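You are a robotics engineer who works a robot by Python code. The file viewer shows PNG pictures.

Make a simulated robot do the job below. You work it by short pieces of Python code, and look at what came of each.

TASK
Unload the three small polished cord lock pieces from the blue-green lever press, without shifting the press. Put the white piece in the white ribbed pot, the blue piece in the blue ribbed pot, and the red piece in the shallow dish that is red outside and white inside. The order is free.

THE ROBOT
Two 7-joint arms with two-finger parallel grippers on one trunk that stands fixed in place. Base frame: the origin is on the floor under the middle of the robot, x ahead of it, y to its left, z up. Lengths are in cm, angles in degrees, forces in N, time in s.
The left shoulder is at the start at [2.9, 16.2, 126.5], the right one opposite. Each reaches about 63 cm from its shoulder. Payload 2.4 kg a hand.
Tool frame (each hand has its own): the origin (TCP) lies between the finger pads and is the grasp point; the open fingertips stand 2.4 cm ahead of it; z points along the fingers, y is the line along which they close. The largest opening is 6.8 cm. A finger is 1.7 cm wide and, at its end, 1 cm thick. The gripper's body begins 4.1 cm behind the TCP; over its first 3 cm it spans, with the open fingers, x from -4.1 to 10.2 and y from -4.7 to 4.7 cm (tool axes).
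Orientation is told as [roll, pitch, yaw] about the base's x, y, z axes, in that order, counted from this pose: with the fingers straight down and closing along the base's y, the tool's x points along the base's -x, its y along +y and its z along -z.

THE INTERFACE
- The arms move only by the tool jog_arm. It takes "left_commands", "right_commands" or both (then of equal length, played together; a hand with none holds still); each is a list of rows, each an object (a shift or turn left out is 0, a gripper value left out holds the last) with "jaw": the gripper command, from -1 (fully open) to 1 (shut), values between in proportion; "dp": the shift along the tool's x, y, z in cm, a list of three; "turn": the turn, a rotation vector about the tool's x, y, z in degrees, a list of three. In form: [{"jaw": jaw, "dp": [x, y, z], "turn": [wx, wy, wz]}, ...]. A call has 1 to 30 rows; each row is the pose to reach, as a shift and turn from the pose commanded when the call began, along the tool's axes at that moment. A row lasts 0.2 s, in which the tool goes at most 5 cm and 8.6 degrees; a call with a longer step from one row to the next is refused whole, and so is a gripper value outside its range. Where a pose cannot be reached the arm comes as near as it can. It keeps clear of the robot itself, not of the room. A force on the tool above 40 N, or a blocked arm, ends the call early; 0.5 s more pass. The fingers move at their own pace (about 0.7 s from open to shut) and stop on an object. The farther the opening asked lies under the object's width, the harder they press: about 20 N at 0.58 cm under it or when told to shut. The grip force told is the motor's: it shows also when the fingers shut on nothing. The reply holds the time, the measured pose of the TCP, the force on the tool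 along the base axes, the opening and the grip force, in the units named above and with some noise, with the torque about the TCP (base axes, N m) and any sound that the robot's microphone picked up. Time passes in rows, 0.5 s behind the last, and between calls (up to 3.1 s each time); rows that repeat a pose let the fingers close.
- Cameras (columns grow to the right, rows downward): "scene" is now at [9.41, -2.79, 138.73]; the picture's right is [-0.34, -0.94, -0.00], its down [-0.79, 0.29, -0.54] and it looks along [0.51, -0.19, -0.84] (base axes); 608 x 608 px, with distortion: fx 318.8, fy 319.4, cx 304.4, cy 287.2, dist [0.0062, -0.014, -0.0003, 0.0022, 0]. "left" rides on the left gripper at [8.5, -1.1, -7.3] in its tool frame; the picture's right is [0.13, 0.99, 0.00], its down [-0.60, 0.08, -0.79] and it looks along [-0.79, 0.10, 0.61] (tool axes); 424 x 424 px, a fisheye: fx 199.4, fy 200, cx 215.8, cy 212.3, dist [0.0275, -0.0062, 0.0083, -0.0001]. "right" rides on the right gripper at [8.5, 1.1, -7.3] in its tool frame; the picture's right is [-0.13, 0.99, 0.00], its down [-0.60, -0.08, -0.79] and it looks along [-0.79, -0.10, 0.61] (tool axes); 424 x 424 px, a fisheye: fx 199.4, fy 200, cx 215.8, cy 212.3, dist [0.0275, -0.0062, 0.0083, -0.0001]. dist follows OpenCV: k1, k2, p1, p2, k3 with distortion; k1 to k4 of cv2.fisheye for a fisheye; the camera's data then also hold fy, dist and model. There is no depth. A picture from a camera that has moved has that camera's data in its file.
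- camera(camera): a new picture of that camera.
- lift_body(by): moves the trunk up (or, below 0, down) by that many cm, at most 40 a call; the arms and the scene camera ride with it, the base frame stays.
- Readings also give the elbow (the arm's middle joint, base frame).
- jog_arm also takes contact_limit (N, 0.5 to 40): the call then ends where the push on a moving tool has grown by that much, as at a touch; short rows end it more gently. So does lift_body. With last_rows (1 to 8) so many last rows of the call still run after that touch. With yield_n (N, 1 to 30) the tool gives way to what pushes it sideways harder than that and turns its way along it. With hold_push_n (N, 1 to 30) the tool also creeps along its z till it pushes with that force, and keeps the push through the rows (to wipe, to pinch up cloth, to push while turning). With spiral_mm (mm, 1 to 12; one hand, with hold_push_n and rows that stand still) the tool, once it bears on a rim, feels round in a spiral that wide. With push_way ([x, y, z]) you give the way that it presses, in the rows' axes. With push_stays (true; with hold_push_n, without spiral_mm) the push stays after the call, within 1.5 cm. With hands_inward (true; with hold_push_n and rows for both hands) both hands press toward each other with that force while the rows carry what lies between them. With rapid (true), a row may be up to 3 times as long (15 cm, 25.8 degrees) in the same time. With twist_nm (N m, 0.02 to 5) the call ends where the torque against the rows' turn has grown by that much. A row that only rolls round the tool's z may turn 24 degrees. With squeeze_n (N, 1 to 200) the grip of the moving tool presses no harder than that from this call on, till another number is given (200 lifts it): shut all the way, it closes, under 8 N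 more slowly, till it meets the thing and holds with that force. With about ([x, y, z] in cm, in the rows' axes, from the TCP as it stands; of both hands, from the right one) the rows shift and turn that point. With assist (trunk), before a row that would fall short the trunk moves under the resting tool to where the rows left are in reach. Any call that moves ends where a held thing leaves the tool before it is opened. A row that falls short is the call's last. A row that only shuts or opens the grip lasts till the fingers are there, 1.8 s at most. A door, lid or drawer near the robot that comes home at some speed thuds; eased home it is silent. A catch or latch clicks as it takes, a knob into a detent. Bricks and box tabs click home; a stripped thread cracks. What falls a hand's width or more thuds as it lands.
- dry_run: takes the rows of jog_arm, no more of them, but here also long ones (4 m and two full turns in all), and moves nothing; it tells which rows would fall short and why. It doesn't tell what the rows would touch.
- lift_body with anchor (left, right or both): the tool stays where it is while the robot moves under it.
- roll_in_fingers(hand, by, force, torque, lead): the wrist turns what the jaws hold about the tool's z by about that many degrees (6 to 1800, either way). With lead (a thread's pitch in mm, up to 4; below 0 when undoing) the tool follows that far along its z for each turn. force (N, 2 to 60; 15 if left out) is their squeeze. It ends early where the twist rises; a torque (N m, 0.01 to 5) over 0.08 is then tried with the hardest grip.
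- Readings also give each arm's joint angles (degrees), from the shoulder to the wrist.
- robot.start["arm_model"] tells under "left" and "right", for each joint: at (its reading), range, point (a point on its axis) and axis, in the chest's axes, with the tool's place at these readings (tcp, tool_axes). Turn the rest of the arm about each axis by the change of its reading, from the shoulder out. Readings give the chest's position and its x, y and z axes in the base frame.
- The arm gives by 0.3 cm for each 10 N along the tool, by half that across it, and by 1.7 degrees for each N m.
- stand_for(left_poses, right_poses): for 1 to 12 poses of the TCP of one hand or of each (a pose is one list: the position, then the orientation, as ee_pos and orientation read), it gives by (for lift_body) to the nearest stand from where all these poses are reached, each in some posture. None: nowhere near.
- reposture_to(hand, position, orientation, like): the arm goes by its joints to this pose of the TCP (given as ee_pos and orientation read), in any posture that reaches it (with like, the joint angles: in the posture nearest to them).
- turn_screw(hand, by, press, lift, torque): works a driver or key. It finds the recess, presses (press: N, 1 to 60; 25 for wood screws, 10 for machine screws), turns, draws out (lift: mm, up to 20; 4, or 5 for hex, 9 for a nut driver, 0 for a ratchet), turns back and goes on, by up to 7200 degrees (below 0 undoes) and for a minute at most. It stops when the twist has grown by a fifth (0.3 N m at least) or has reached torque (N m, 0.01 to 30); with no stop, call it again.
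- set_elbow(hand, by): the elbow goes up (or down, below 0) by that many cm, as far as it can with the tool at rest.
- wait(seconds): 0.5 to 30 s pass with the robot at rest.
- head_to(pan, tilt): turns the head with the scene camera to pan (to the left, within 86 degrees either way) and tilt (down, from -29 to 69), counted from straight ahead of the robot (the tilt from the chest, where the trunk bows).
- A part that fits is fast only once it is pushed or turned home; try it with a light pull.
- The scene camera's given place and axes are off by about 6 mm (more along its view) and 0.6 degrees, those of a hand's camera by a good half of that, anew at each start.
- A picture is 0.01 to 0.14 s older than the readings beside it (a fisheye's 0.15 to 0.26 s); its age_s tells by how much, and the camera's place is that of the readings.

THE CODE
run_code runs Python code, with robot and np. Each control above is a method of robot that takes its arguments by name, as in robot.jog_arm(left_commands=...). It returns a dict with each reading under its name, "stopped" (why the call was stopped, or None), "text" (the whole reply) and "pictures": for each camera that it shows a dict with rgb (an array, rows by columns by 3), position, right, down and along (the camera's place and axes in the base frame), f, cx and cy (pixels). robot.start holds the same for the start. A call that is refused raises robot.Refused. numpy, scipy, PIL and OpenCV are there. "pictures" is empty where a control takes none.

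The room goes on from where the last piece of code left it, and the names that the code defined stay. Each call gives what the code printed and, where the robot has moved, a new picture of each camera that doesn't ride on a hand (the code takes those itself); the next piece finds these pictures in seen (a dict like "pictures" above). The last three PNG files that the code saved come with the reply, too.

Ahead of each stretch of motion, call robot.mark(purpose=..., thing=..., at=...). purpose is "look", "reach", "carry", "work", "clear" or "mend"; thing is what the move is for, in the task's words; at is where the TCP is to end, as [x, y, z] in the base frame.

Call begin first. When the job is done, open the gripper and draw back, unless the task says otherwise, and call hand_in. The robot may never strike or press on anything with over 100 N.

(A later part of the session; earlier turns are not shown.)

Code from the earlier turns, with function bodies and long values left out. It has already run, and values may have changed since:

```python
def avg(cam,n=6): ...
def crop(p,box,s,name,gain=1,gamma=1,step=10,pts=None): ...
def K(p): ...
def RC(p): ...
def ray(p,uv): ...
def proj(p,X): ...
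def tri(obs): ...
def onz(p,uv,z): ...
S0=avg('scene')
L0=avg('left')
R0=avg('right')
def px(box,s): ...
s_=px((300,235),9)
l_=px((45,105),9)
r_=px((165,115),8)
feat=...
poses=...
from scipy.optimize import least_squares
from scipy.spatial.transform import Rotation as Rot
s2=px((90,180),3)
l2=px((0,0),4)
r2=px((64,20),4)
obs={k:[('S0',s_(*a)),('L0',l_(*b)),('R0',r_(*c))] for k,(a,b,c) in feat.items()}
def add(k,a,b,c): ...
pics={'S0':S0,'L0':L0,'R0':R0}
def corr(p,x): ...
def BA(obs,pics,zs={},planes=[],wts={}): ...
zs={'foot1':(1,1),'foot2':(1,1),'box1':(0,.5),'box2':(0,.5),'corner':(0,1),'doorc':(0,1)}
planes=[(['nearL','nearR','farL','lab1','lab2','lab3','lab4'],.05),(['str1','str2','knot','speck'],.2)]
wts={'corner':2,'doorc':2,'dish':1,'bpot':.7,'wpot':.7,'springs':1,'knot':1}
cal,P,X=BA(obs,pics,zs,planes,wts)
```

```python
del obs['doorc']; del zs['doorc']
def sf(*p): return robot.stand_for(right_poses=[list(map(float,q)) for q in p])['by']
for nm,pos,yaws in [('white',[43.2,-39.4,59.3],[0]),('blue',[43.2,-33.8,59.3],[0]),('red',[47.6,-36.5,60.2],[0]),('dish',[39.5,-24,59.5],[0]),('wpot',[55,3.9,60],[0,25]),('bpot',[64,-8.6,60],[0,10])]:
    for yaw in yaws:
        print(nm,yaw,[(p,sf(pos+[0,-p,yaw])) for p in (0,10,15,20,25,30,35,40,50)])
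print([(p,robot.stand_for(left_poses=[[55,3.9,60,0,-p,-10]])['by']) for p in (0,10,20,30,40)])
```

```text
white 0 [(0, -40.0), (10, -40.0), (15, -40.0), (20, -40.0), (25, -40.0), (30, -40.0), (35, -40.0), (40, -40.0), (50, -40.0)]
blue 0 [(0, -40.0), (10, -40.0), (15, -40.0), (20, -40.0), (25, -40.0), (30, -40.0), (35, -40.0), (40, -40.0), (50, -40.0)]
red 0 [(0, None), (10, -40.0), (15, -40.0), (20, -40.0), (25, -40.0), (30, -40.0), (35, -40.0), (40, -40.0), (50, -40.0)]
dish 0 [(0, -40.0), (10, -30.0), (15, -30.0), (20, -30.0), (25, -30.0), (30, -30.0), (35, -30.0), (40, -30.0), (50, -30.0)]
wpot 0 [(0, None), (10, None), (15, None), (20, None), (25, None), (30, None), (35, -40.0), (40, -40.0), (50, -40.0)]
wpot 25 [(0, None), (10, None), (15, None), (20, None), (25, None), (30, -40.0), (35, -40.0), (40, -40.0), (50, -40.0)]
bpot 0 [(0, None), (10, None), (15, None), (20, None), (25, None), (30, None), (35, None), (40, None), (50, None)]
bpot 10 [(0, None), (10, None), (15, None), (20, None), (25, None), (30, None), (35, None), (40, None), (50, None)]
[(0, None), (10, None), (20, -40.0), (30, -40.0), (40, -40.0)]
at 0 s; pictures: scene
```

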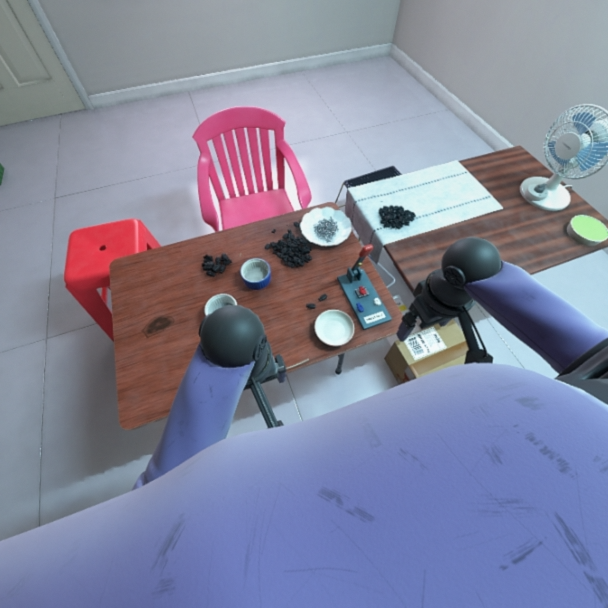

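```python
RD=np.diag([-1.,1,-1])
def Rm(o): return Rot.from_euler('xyz',o,degrees=True).as_matrix()@RD
def Eu(R): return Rot.from_matrix(R@RD).as_euler('xyz',degrees=True)
def row(p0,R0_,p,R,jaw=None):
    r={'dp':[float(v) for v in R0_.T@(np.array(p,float)-p0)],'turn':[float(v) for v in np.degrees(Rot.from_matrix(R0_.T@R).as_rotvec())]}
    if jaw is not None: r['jaw']=float(jaw)
    return r
p0=np.array(robot.start['right_ee_pos']);Rr=Rm(robot.start['right_orientation'])
for p,o in [([64,-8.6,61],[0,-30,10]),([64,-8.6,62],[0,-50,10]),([64,-8.6,66],[0,0,0]),([55,3.9,60],[0,-25,25]),([47.6,-36.5,60.2],[0,0,0])]:
    print(p,o,robot.dry_run(right_commands=[row(p0,Rr,p,Rm(o))])['text'])
for z in (60,63,66,70):
    for pit in (20,35,50,65):
        lo,hi=45,75
        for i in range(6):
            m=(lo+hi)/2
            if sf([m,-9,z,0,-pit,7]) is None: hi=m
            else: lo=m
        print(z,pit,round(lo,1),sf([lo,-9,z,0,-pit,7]))
```

```text
[64, -8.6, 61] [0, -30, 10] right hand would fall short: row 1 (row 1: the arm is stretched; short by 31.9 cm and 18.0 degrees; the last pose is in reach with the trunk moved by -45.0 cm; with assist the robot looks for a place from which the rows are in reach)
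[64, -8.6, 62] [0, -50, 10] right hand would fall short: row 1 (row 1: the arm is stretched; short by 29.9 cm and 28.0 degrees; the last pose is in reach with the trunk moved by -45.0 cm; with assist the robot looks for a place from which the rows are in reach)
[64, -8.6, 66] [0, 0, 0] right hand would fall short: row 1 (row 1: the arm is stretched; short by 31.7 cm and 0.0 degrees; no clear posture reaches the last pose from here; with assist the robot looks for a place from which the rows are in reach)
[55, 3.9, 60] [0, -25, 25] right hand would fall short: row 1 (row 1: the arm is stretched; short by 29.3 cm and 19.0 degrees; the last pose is in reach with the trunk moved by -45.0 cm; with assist the robot looks for a place from which the rows are in reach)
[47.6, -36.5, 60.2] [0, 0, 0] right hand would fall short: row 1 (row 1: the arm is stretched; short by 23.6 cm and 0.0 degrees; the last pose is in reach with the trunk moved by -45.0 cm; with assist the robot looks for a place from which the rows are in reach)
60 20 56.7 -40.0
60 35 60.5 -40.0
60 50 62.3 -40.0
60 65 63.3 -40.0
63 20 57.7 -40.0
63 35 60.9 -40.0
63 50 63.3 -40.0
63 65 64.7 -40.0
66 20 58.1 -40.0
66 35 61.4 -40.0
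66 50 64.2 -40.0
66 65 65.6 -40.0
70 20 58.1 -40.0
70 35 61.9 -40.0
70 50 65.2 -40.0
70 65 66.6 -40.0
at 0 s; pictures: scene
```

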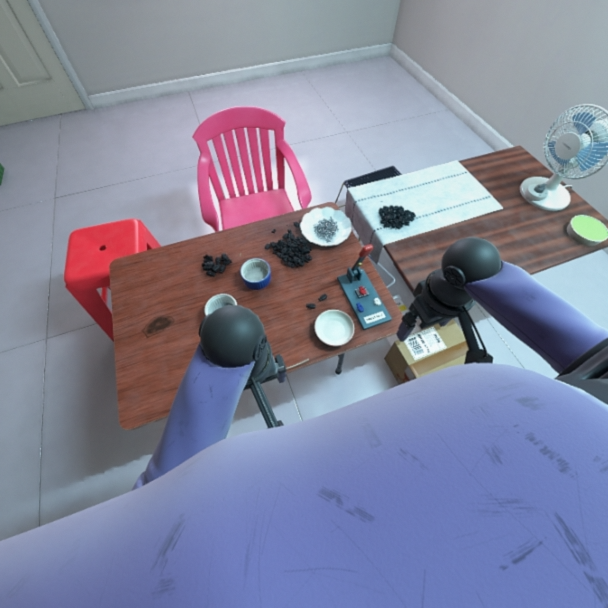

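```python
import re
def dr(p,o):
    t=robot.dry_run(right_commands=[row(p0,Rr,p,Rm(o))])['text']
    m=re.search(r'trunk moved by (-?[\d.]+)',t); return float(m.group(1)) if m else None
for y,z,pit,yaw in [(-9,60,20,7),(-9,60,30,7),(-9,66,20,7),(4,60,20,20)]:
    lo,hi=45,85
    for i in range(6):
        m=(lo+hi)/2
        if dr([m,y,z],[0,-pit,yaw]) is None: hi=m
        else: lo=m
    print(y,z,pit,round(lo,1),dr([lo,y,z],[0,-pit,yaw]))
```

```text
-9 60 20 61.9 -45.0
-9 60 30 64.4 -45.0
-9 66 20 61.9 -45.0
4 60 20 58.1 -45.0
at 0 s; pictures: scene
```

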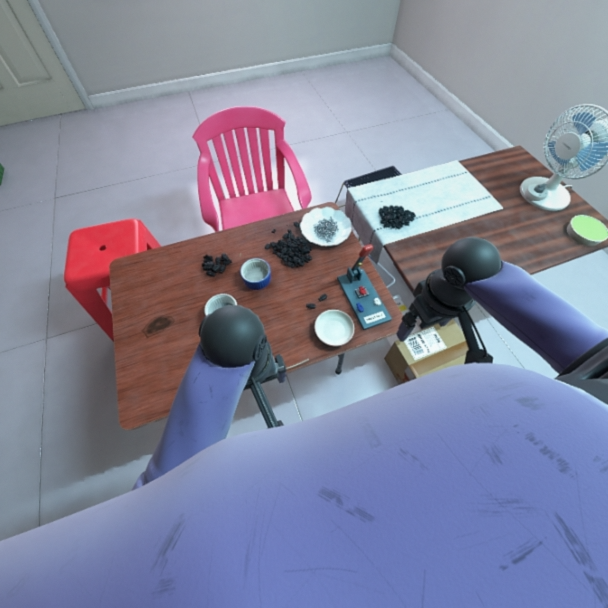

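```python
robot.mark(purpose='reach',thing='white cord lock piece',at=[22.5,-29.2,66.5])
r=robot.lift_body(by=-25)
print(r['text'])
S1=avg('scene');L1=avg('left');R1=avg('right')
crop(S1,(100,80,500,340),3,'s.png',step=20)
crop(L1,(0,60,360,330),3,'l.png',step=20)
crop(R1,(130,150,330,300),6,'r.png',gain=1.8,step=20)
```

```text
t: 3.5
left_ee_pos: [22.58, -0.04, 67.67]
left_orientation: [0.1, 0.1, 0.0]
left_wrist_force: [-0.4, 0.1, 0.5]
left_wrist_torque: [0.0, -0.02, -0.04]
left_finger_gap: 6.81
left_grip_force: 0.0
left_joint angles: [8.9, 1.9, -45.2, 117.2, 1.0, -115.5, 45.7]
left_elbow: [7.44, 14.97, 77.0]
right_ee_pos: [22.51, -29.17, 66.62]
right_orientation: [0.0, 0.2, 0.1]
right_wrist_force: [-0.4, 0.1, -0.2]
right_wrist_torque: [0.0, -0.02, 0.0]
right_finger_gap: 6.82
right_grip_force: 0.1
right_joint angles: [-20.0, 54.0, 3.5, 121.1, 47.5, -83.1, 22.9]
right_elbow: [1.49, -35.51, 87.95]
trunk travel left (down, up): [-22.8, 62.2]
chest position: [4.3, -0.23, 101.52]
chest axes: [[0.9861, 0.0003, -0.1661], [0.0, 1.0, 0.0018], [0.1661, -0.0018, 0.9861]]
head pan, tilt: [-20.2, 57.0]
at 3 s; pictures: scene, s.png, l.png, r.png
```

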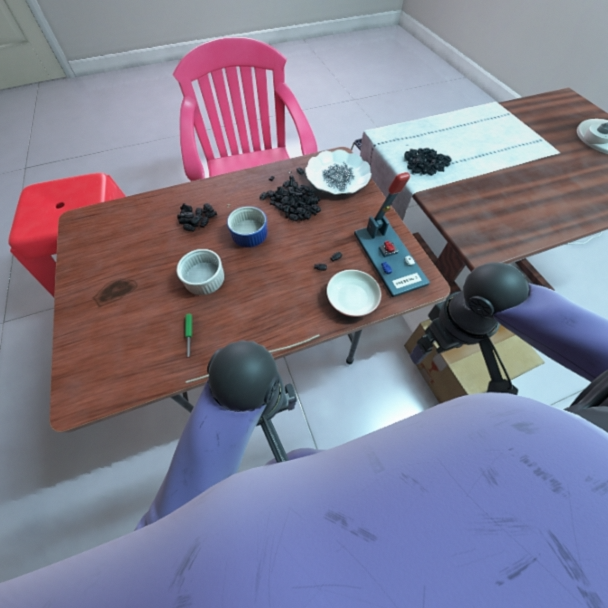

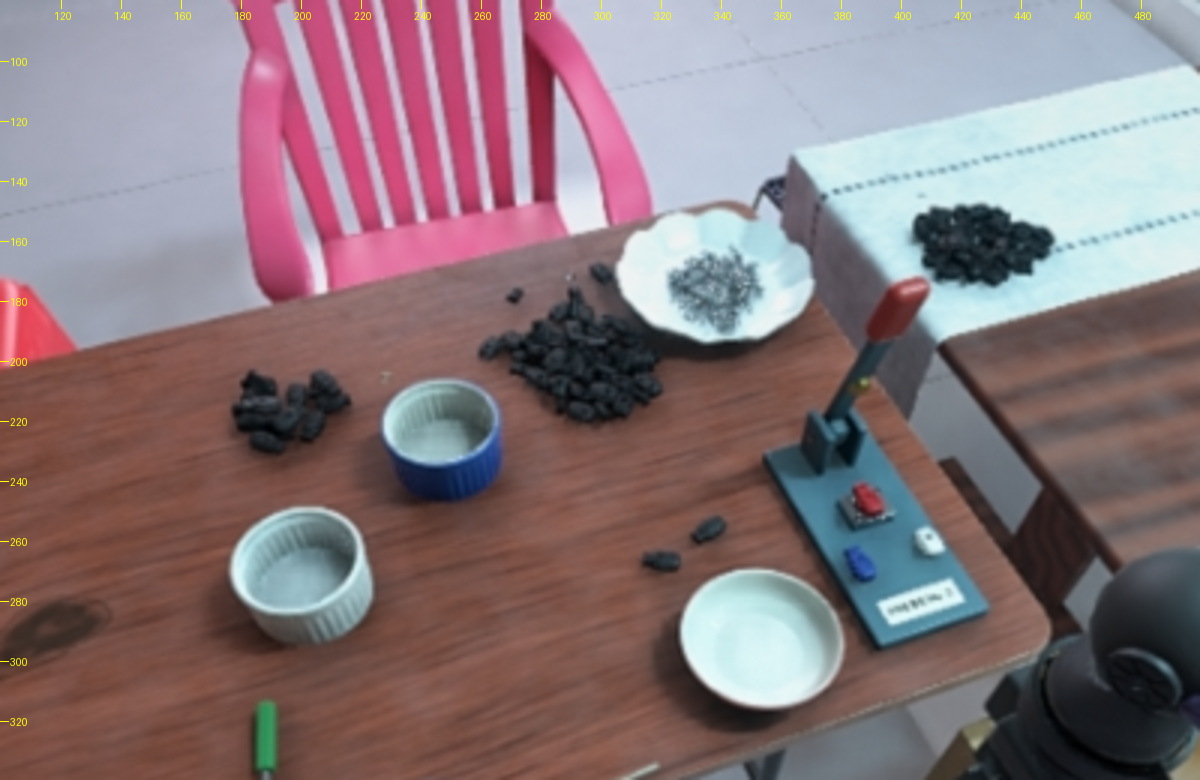

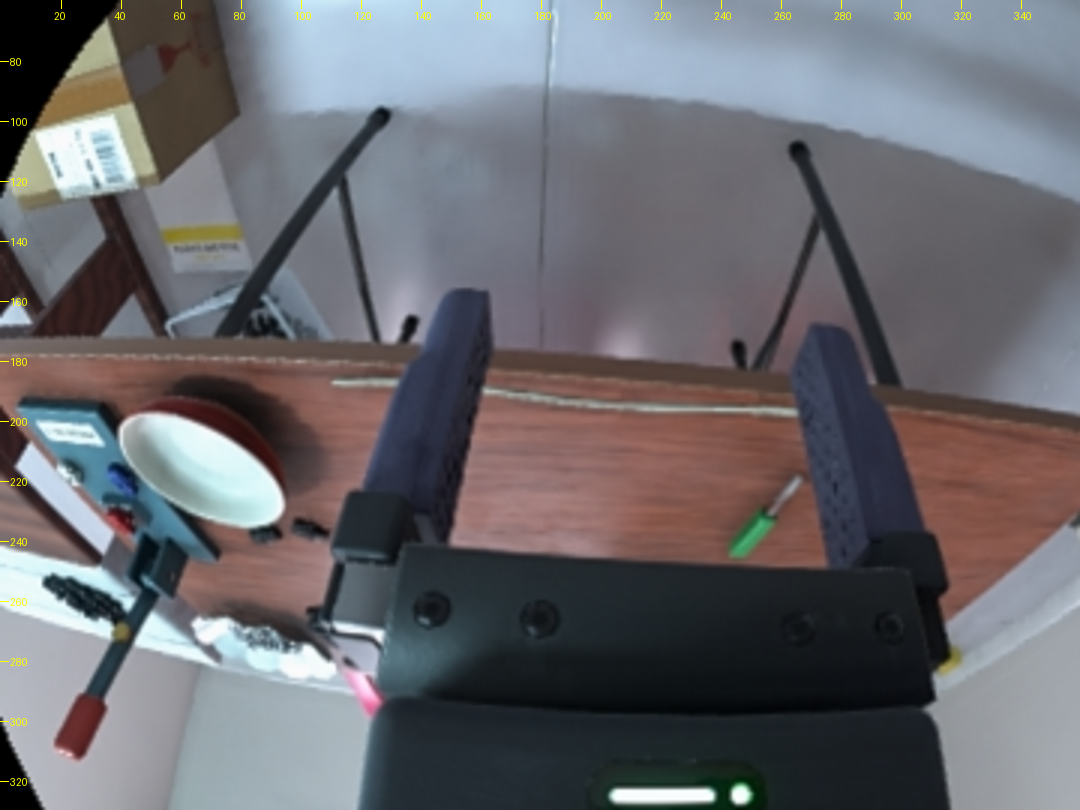

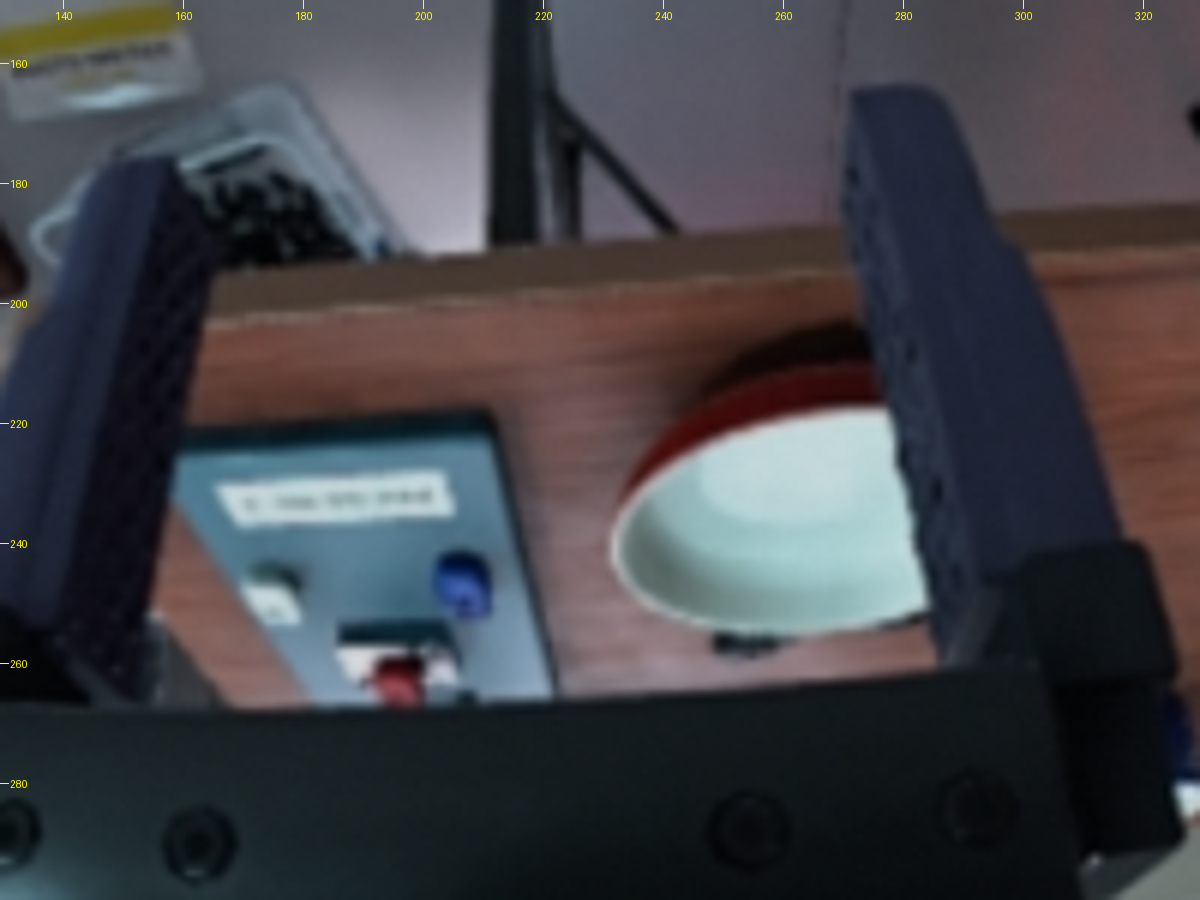

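```python
from scipy.interpolate import PchipInterpolator
cmd={'p':np.array(r['right_ee_pos'],float),'R':Rm(r['right_orientation'])}
def state():
    q=robot.camera(camera='right'); return q
print({k:v for k,v in state().items() if k not in('pictures',)})
def jawfor(g): return float(np.clip(1-2*g/6.8,-1,1))
def plan(wps,v=3.5,w=7,gap=None,n=None):
    """smooth eased path from the commanded pose through (pos, euler) waypoints"""
    ps=[cmd['p']]+[np.array(p,float) for p,o in wps]
    rv=[np.zeros(3)]+[np.degrees(Rot.from_matrix(cmd['R'].T@Rm(o)).as_rotvec()) for p,o in wps]
    Y=np.c_[ps,rv]
    d=np.maximum(np.linalg.norm(np.diff(Y[:,:3],axis=0),axis=1)/v,np.linalg.norm(np.diff(Y[:,3:],axis=0),axis=1)/w)
    s=np.r_[0,np.cumsum(np.maximum(d,1e-3))]
    f=PchipInterpolator(s,Y)
    n=n or int(np.ceil(s[-1]))+3
    wt=np.minimum(1,np.minimum(np.arange(1,n+1),np.arange(n,0,-1))/3.3)
    u=np.cumsum(wt)/wt.sum()*s[-1]
    rows=[]
    for y in f(u):
        rw={'dp':[float(a) for a in cmd['R'].T@(y[:3]-cmd['p'])],'turn':[float(a) for a in y[3:]]}
        if gap is not None: rw['jaw']=jawfor(gap)
        rows.append(rw)
    return rows
def show(r):
    print('stopped:',r['stopped']); print('\n'.join(l for l in r['text'].split('\n') if not l.startswith(('left','chest','head'))))
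def go(wps,v=3.5,w=7,gap=None,n=None,**kw):
    rows=plan(wps,v,w,gap,n)
    t=robot.dry_run(right_commands=rows)['text']
    if 'would fall short' in t:
        print(t); raise RuntimeError('not in reach')
    r=robot.jog_arm(right_commands=rows,**kw)
    if r['stopped']: cmd['p']=np.array(r['right_ee_pos'],float);cmd['R']=Rm(r['right_orientation'])
    else: cmd['p']=np.array(wps[-1][0],float);cmd['R']=Rm(wps[-1][1])
    show(r); return r
print(onz(corr(S1,cal[0]),(250,362),56),onz(corr(L1,cal[1]),(200,185),56))
robot.mark(purpose='reach',thing='white cord lock piece',at=[41.8,-39.4,66.5])
r=go([([41.8,-39.4,66.5],[0,-12,0])],gap=3.2)
R2=avg('right')
crop(R2,(0,0,424,424),2,'r.png',gain=1.8,step=20)
crop(R2,(150,120,310,290),6,'r2.png',gain=1.8,step=20)
```

```text
{'stopped': None, 'text': 'taken', 'taken': ''}
[34.25 -0.43 56.  ] [33.71 -0.96 56.  ]
stopped: None
t: 6.0
right_ee_pos: [41.84, -39.35, 66.35]
right_orientation: [0.0, -12.0, 0.2]
right_wrist_force: [-0.1, 0.1, 0.2]
right_wrist_torque: [0.0, 0.01, 0.0]
right_finger_gap: 3.16
right_grip_force: 0.1
right_joint angles: [40.5, 42.8, -15.5, 53.0, 47.8, -72.2, -15.6]
right_elbow: [17.67, -31.83, 87.2]
right joints allow a turn about the tool's z of: [230.0, -160.0]
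trunk travel left (down, up): [-22.8, 62.2]
at 6 s; pictures: scene, r.png, r2.png
```

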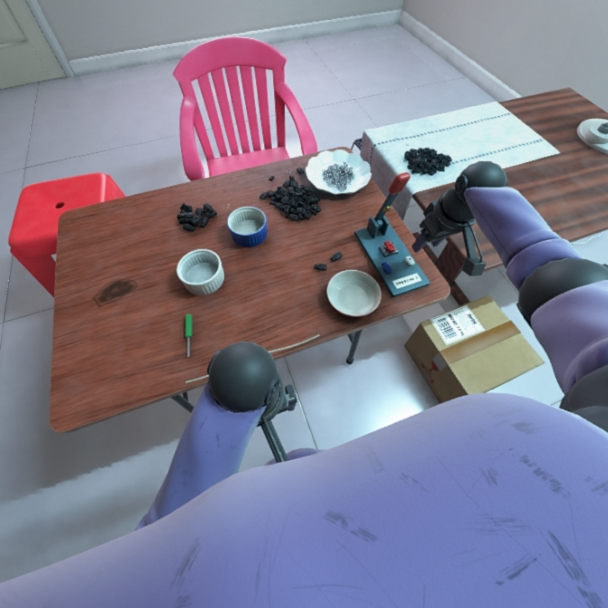

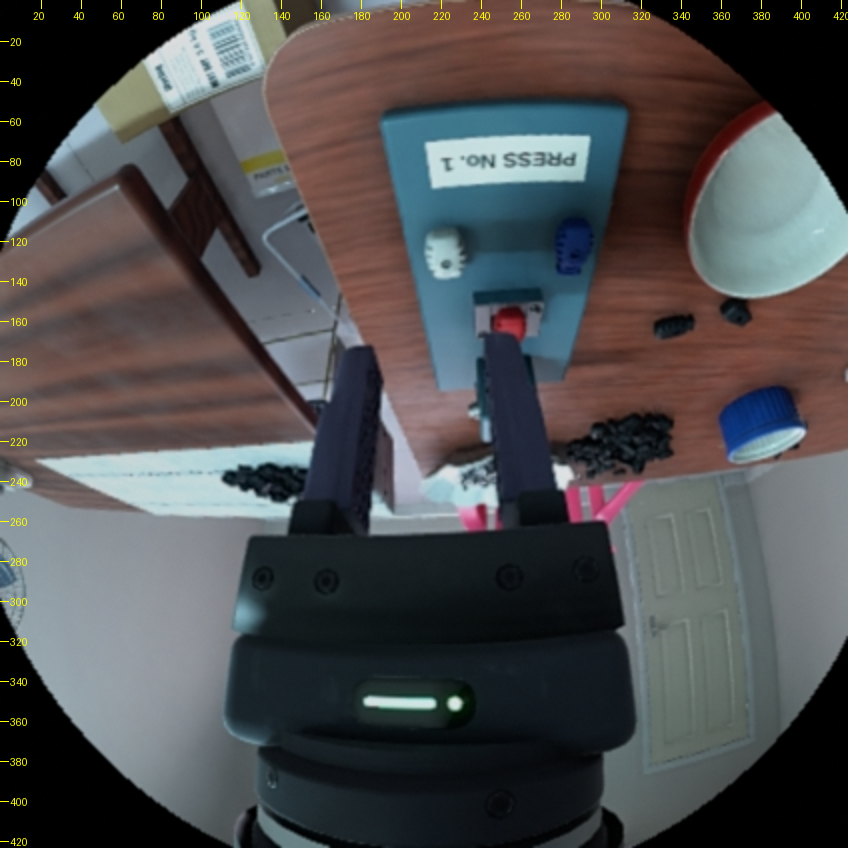

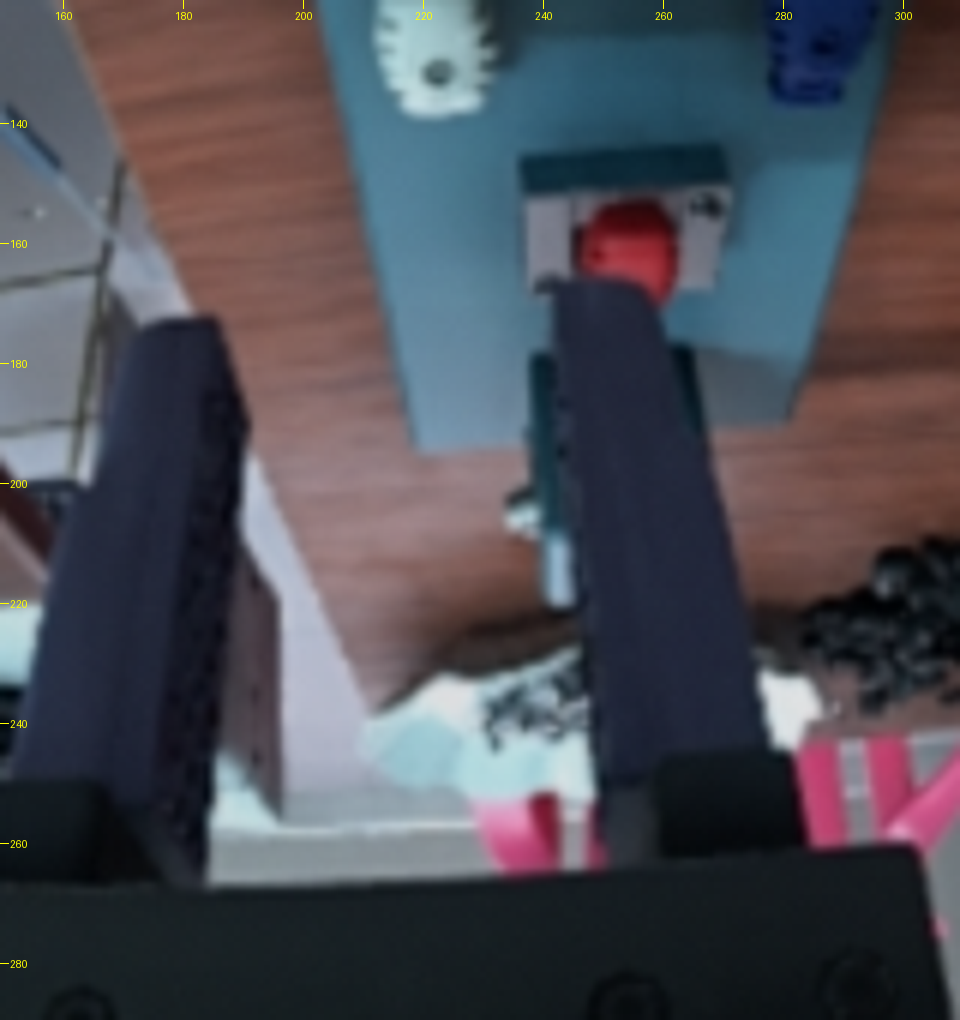

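```python
robot.mark(purpose='reach',thing='white cord lock piece',at=[41.8,-39.4,66.5])
r=robot.lift_body(by=-22.3,anchor='right')
print(r['stopped'],r['text'])
S3=avg('scene');R3=avg('right');L3=avg('left')
crop(L3,(0,0,424,424),2,'l.png',step=20)
crop(R2,(175,40,325,205),7,'r2.png',gain=1.8,step=20)
crop(R3,(175,40,325,205),7,'r3.png',gain=1.8,step=20)
```

```text
None t: 9.5
left_ee_pos: [22.69, 0.0, 48.69]
left_orientation: [0.1, 0.1, 0.0]
left_wrist_force: [-0.2, -0.1, -0.4]
left_wrist_torque: [0.01, 0.0, 0.02]
left_finger_gap: 6.81
left_grip_force: 0.1
left_joint angles: [24.7, 12.5, -61.4, 124.8, 11.1, -115.6, 66.5]
left_elbow: [13.35, 19.23, 58.37]
left hand out of reach, approached as far as the arm can: row 1 (row 1: the arm would meet the robot's body; short by 3.3 cm and 0.0 degrees)
right_ee_pos: [41.87, -39.39, 66.53]
right_orientation: [-0.1, -12.1, 0.2]
right_wrist_force: [0.8, 0.5, 0.2]
right_wrist_torque: [-0.01, 0.01, -0.01]
right_finger_gap: 3.16
right_grip_force: 0.1
right_joint angles: [49.0, 62.9, -1.0, 91.2, 63.1, -106.3, 1.3]
right_elbow: [17.88, -37.39, 73.81]
trunk travel left (down, up): [-3.8, 81.1]
chest position: [8.91, -0.25, 82.46]
chest axes: [[0.9383, 0.0007, -0.3458], [0.0, 1.0, 0.0022], [0.3458, -0.002, 0.9383]]
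head pan, tilt: [-20.2, 57.0]
at 9 s; pictures: scene, l.png, r2.png, r3.png
```

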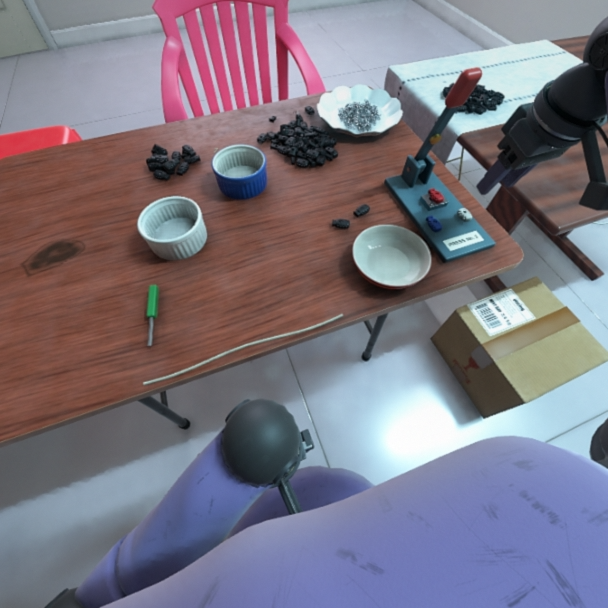

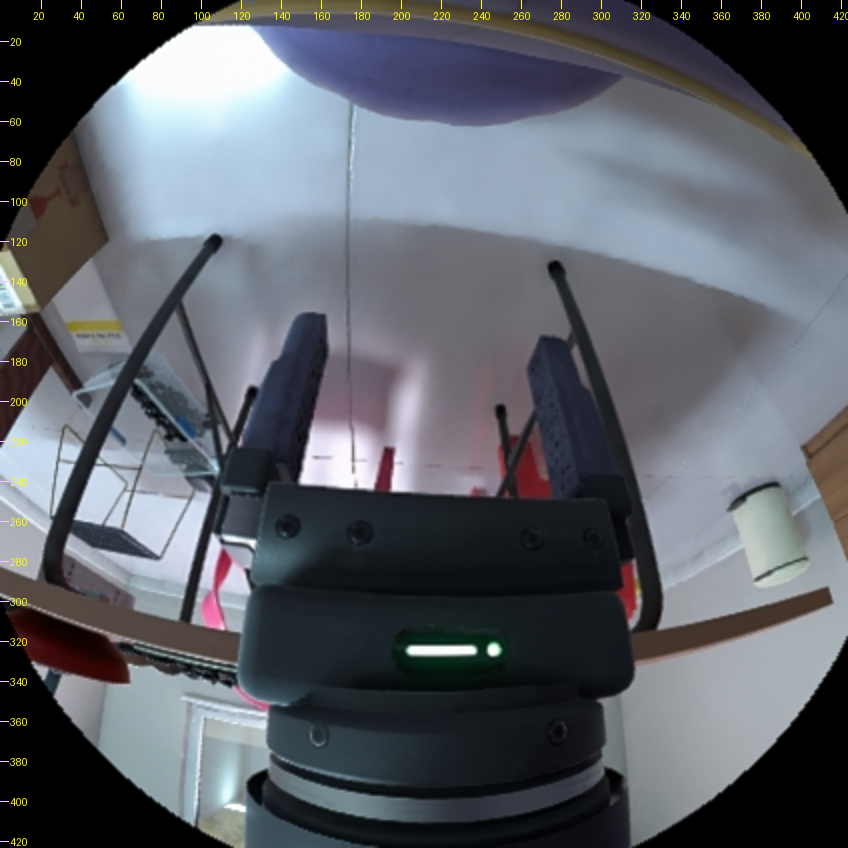

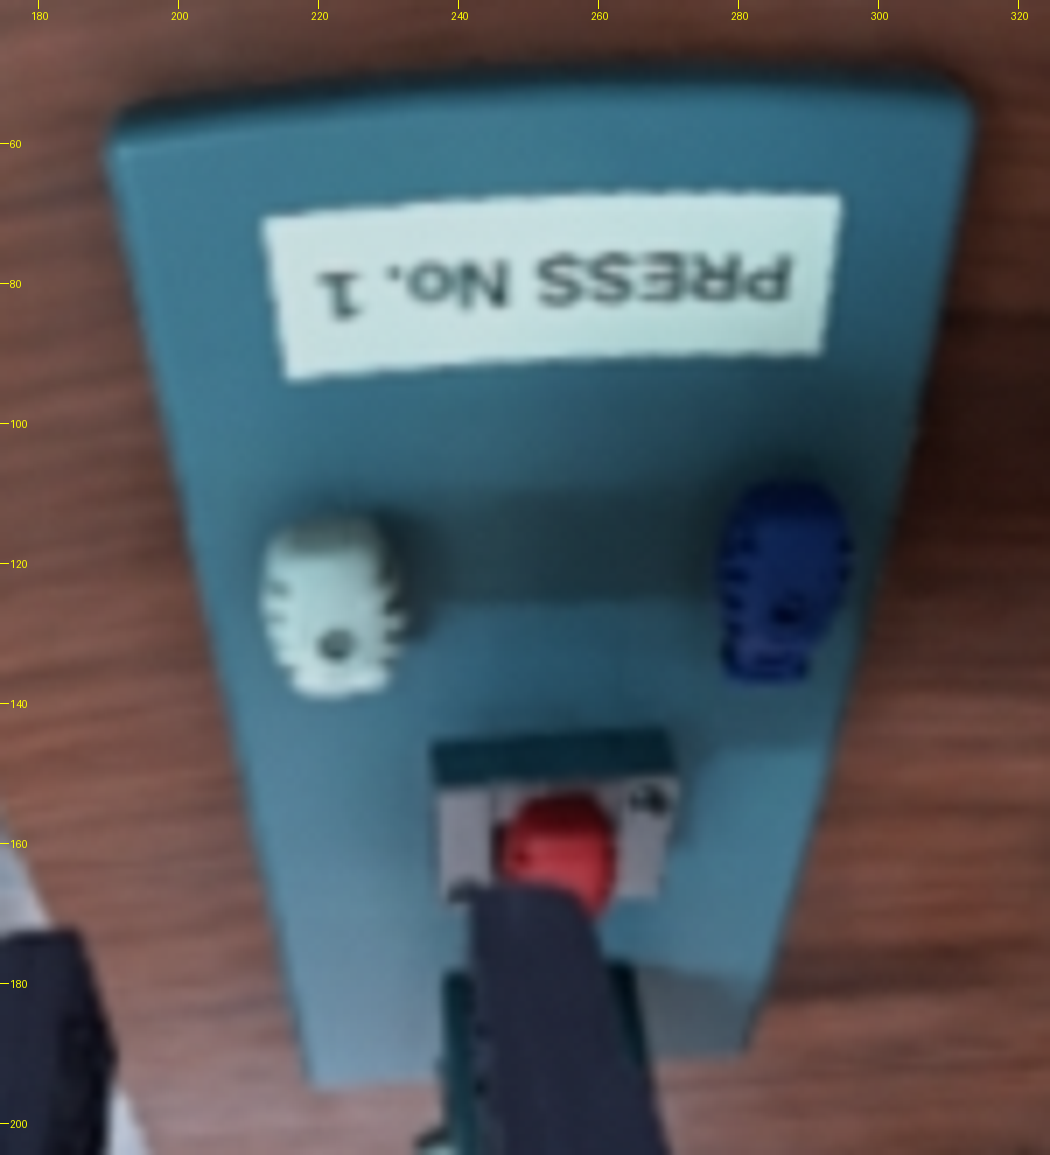

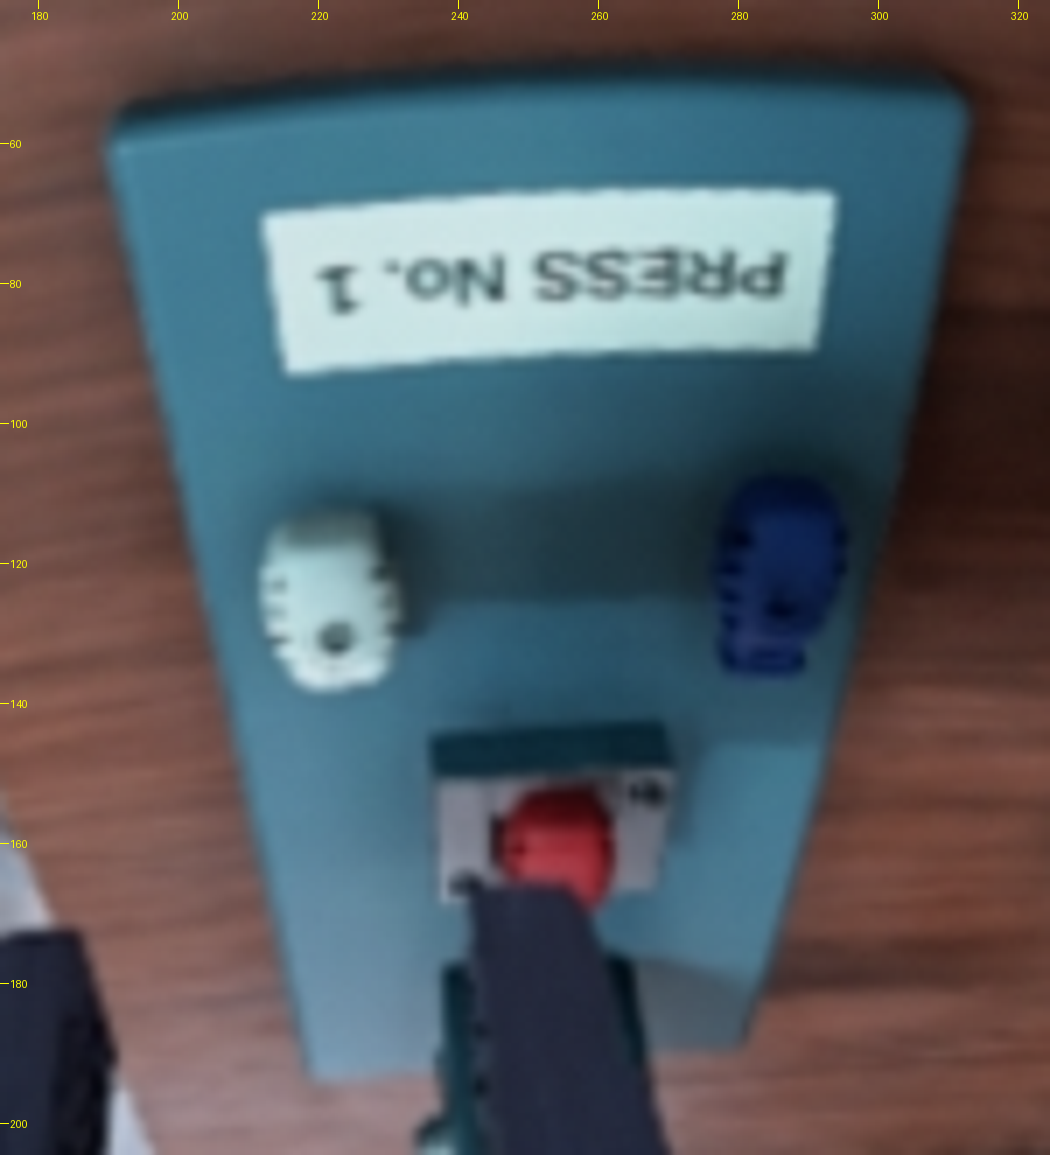

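```python
cmd={'p':np.array(r['right_ee_pos'],float),'R':Rm(r['right_orientation'])}
for p,o in [([63.7,-8.7,60],[0,-25,7]),([63.5,-8.7,60],[0,-30,7]),([63,-8.7,60],[0,-30,7]),([62.5,-8.7,60.5],[0,-30,7]),([63,-8.7,60.5],[0,-35,7]),([63,-8.7,65],[0,-30,7]),([54.8,3.5,60],[0,-20,22]),([54.8,3.5,66],[0,-20,22]),([54.8,3.5,60],[0,-15,22]),([39.7,-24,59.5],[0,-12,0]),([39.7,-24,65],[0,-12,0])]:
    print(p,o,robot.dry_run(right_commands=[row(cmd['p'],cmd['R'],p,Rm(o))])['text'])
crop(S3,(375,140,505,270),8,'s.png')
crop(S3,(125,135,280,270),7,'s2.png')
crop(S1,(345,165,440,305),8,'s3.png')
```

```text
[63.7, -8.7, 60] [0, -25, 7] right hand would fall short: row 1 (row 1: the arm is stretched; short by 1.7 cm and 1.0 degrees; no clear posture reaches the last pose from here; it does with the tool turned by [4.0, -30.0, 0.0] degrees about the base axes; with assist the robot looks for a place from which the rows are in reach)
[63.5, -8.7, 60] [0, -30, 7] every row is in reach
[63, -8.7, 60] [0, -30, 7] every row is in reach
[62.5, -8.7, 60.5] [0, -30, 7] every row is in reach
[63, -8.7, 60.5] [0, -35, 7] every row is in reach
[63, -8.7, 65] [0, -30, 7] every row is in reach
[54.8, 3.5, 60] [0, -20, 22] every row is in reach
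[54.8, 3.5, 66] [0, -20, 22] every row is in reach
[54.8, 3.5, 60] [0, -15, 22] every row is in reach
[39.7, -24, 59.5] [0, -12, 0] every row is in reach
[39.7, -24, 65] [0, -12, 0] every row is in reach
at 9 s; pictures: scene, s.png, s2.png, s3.png
```

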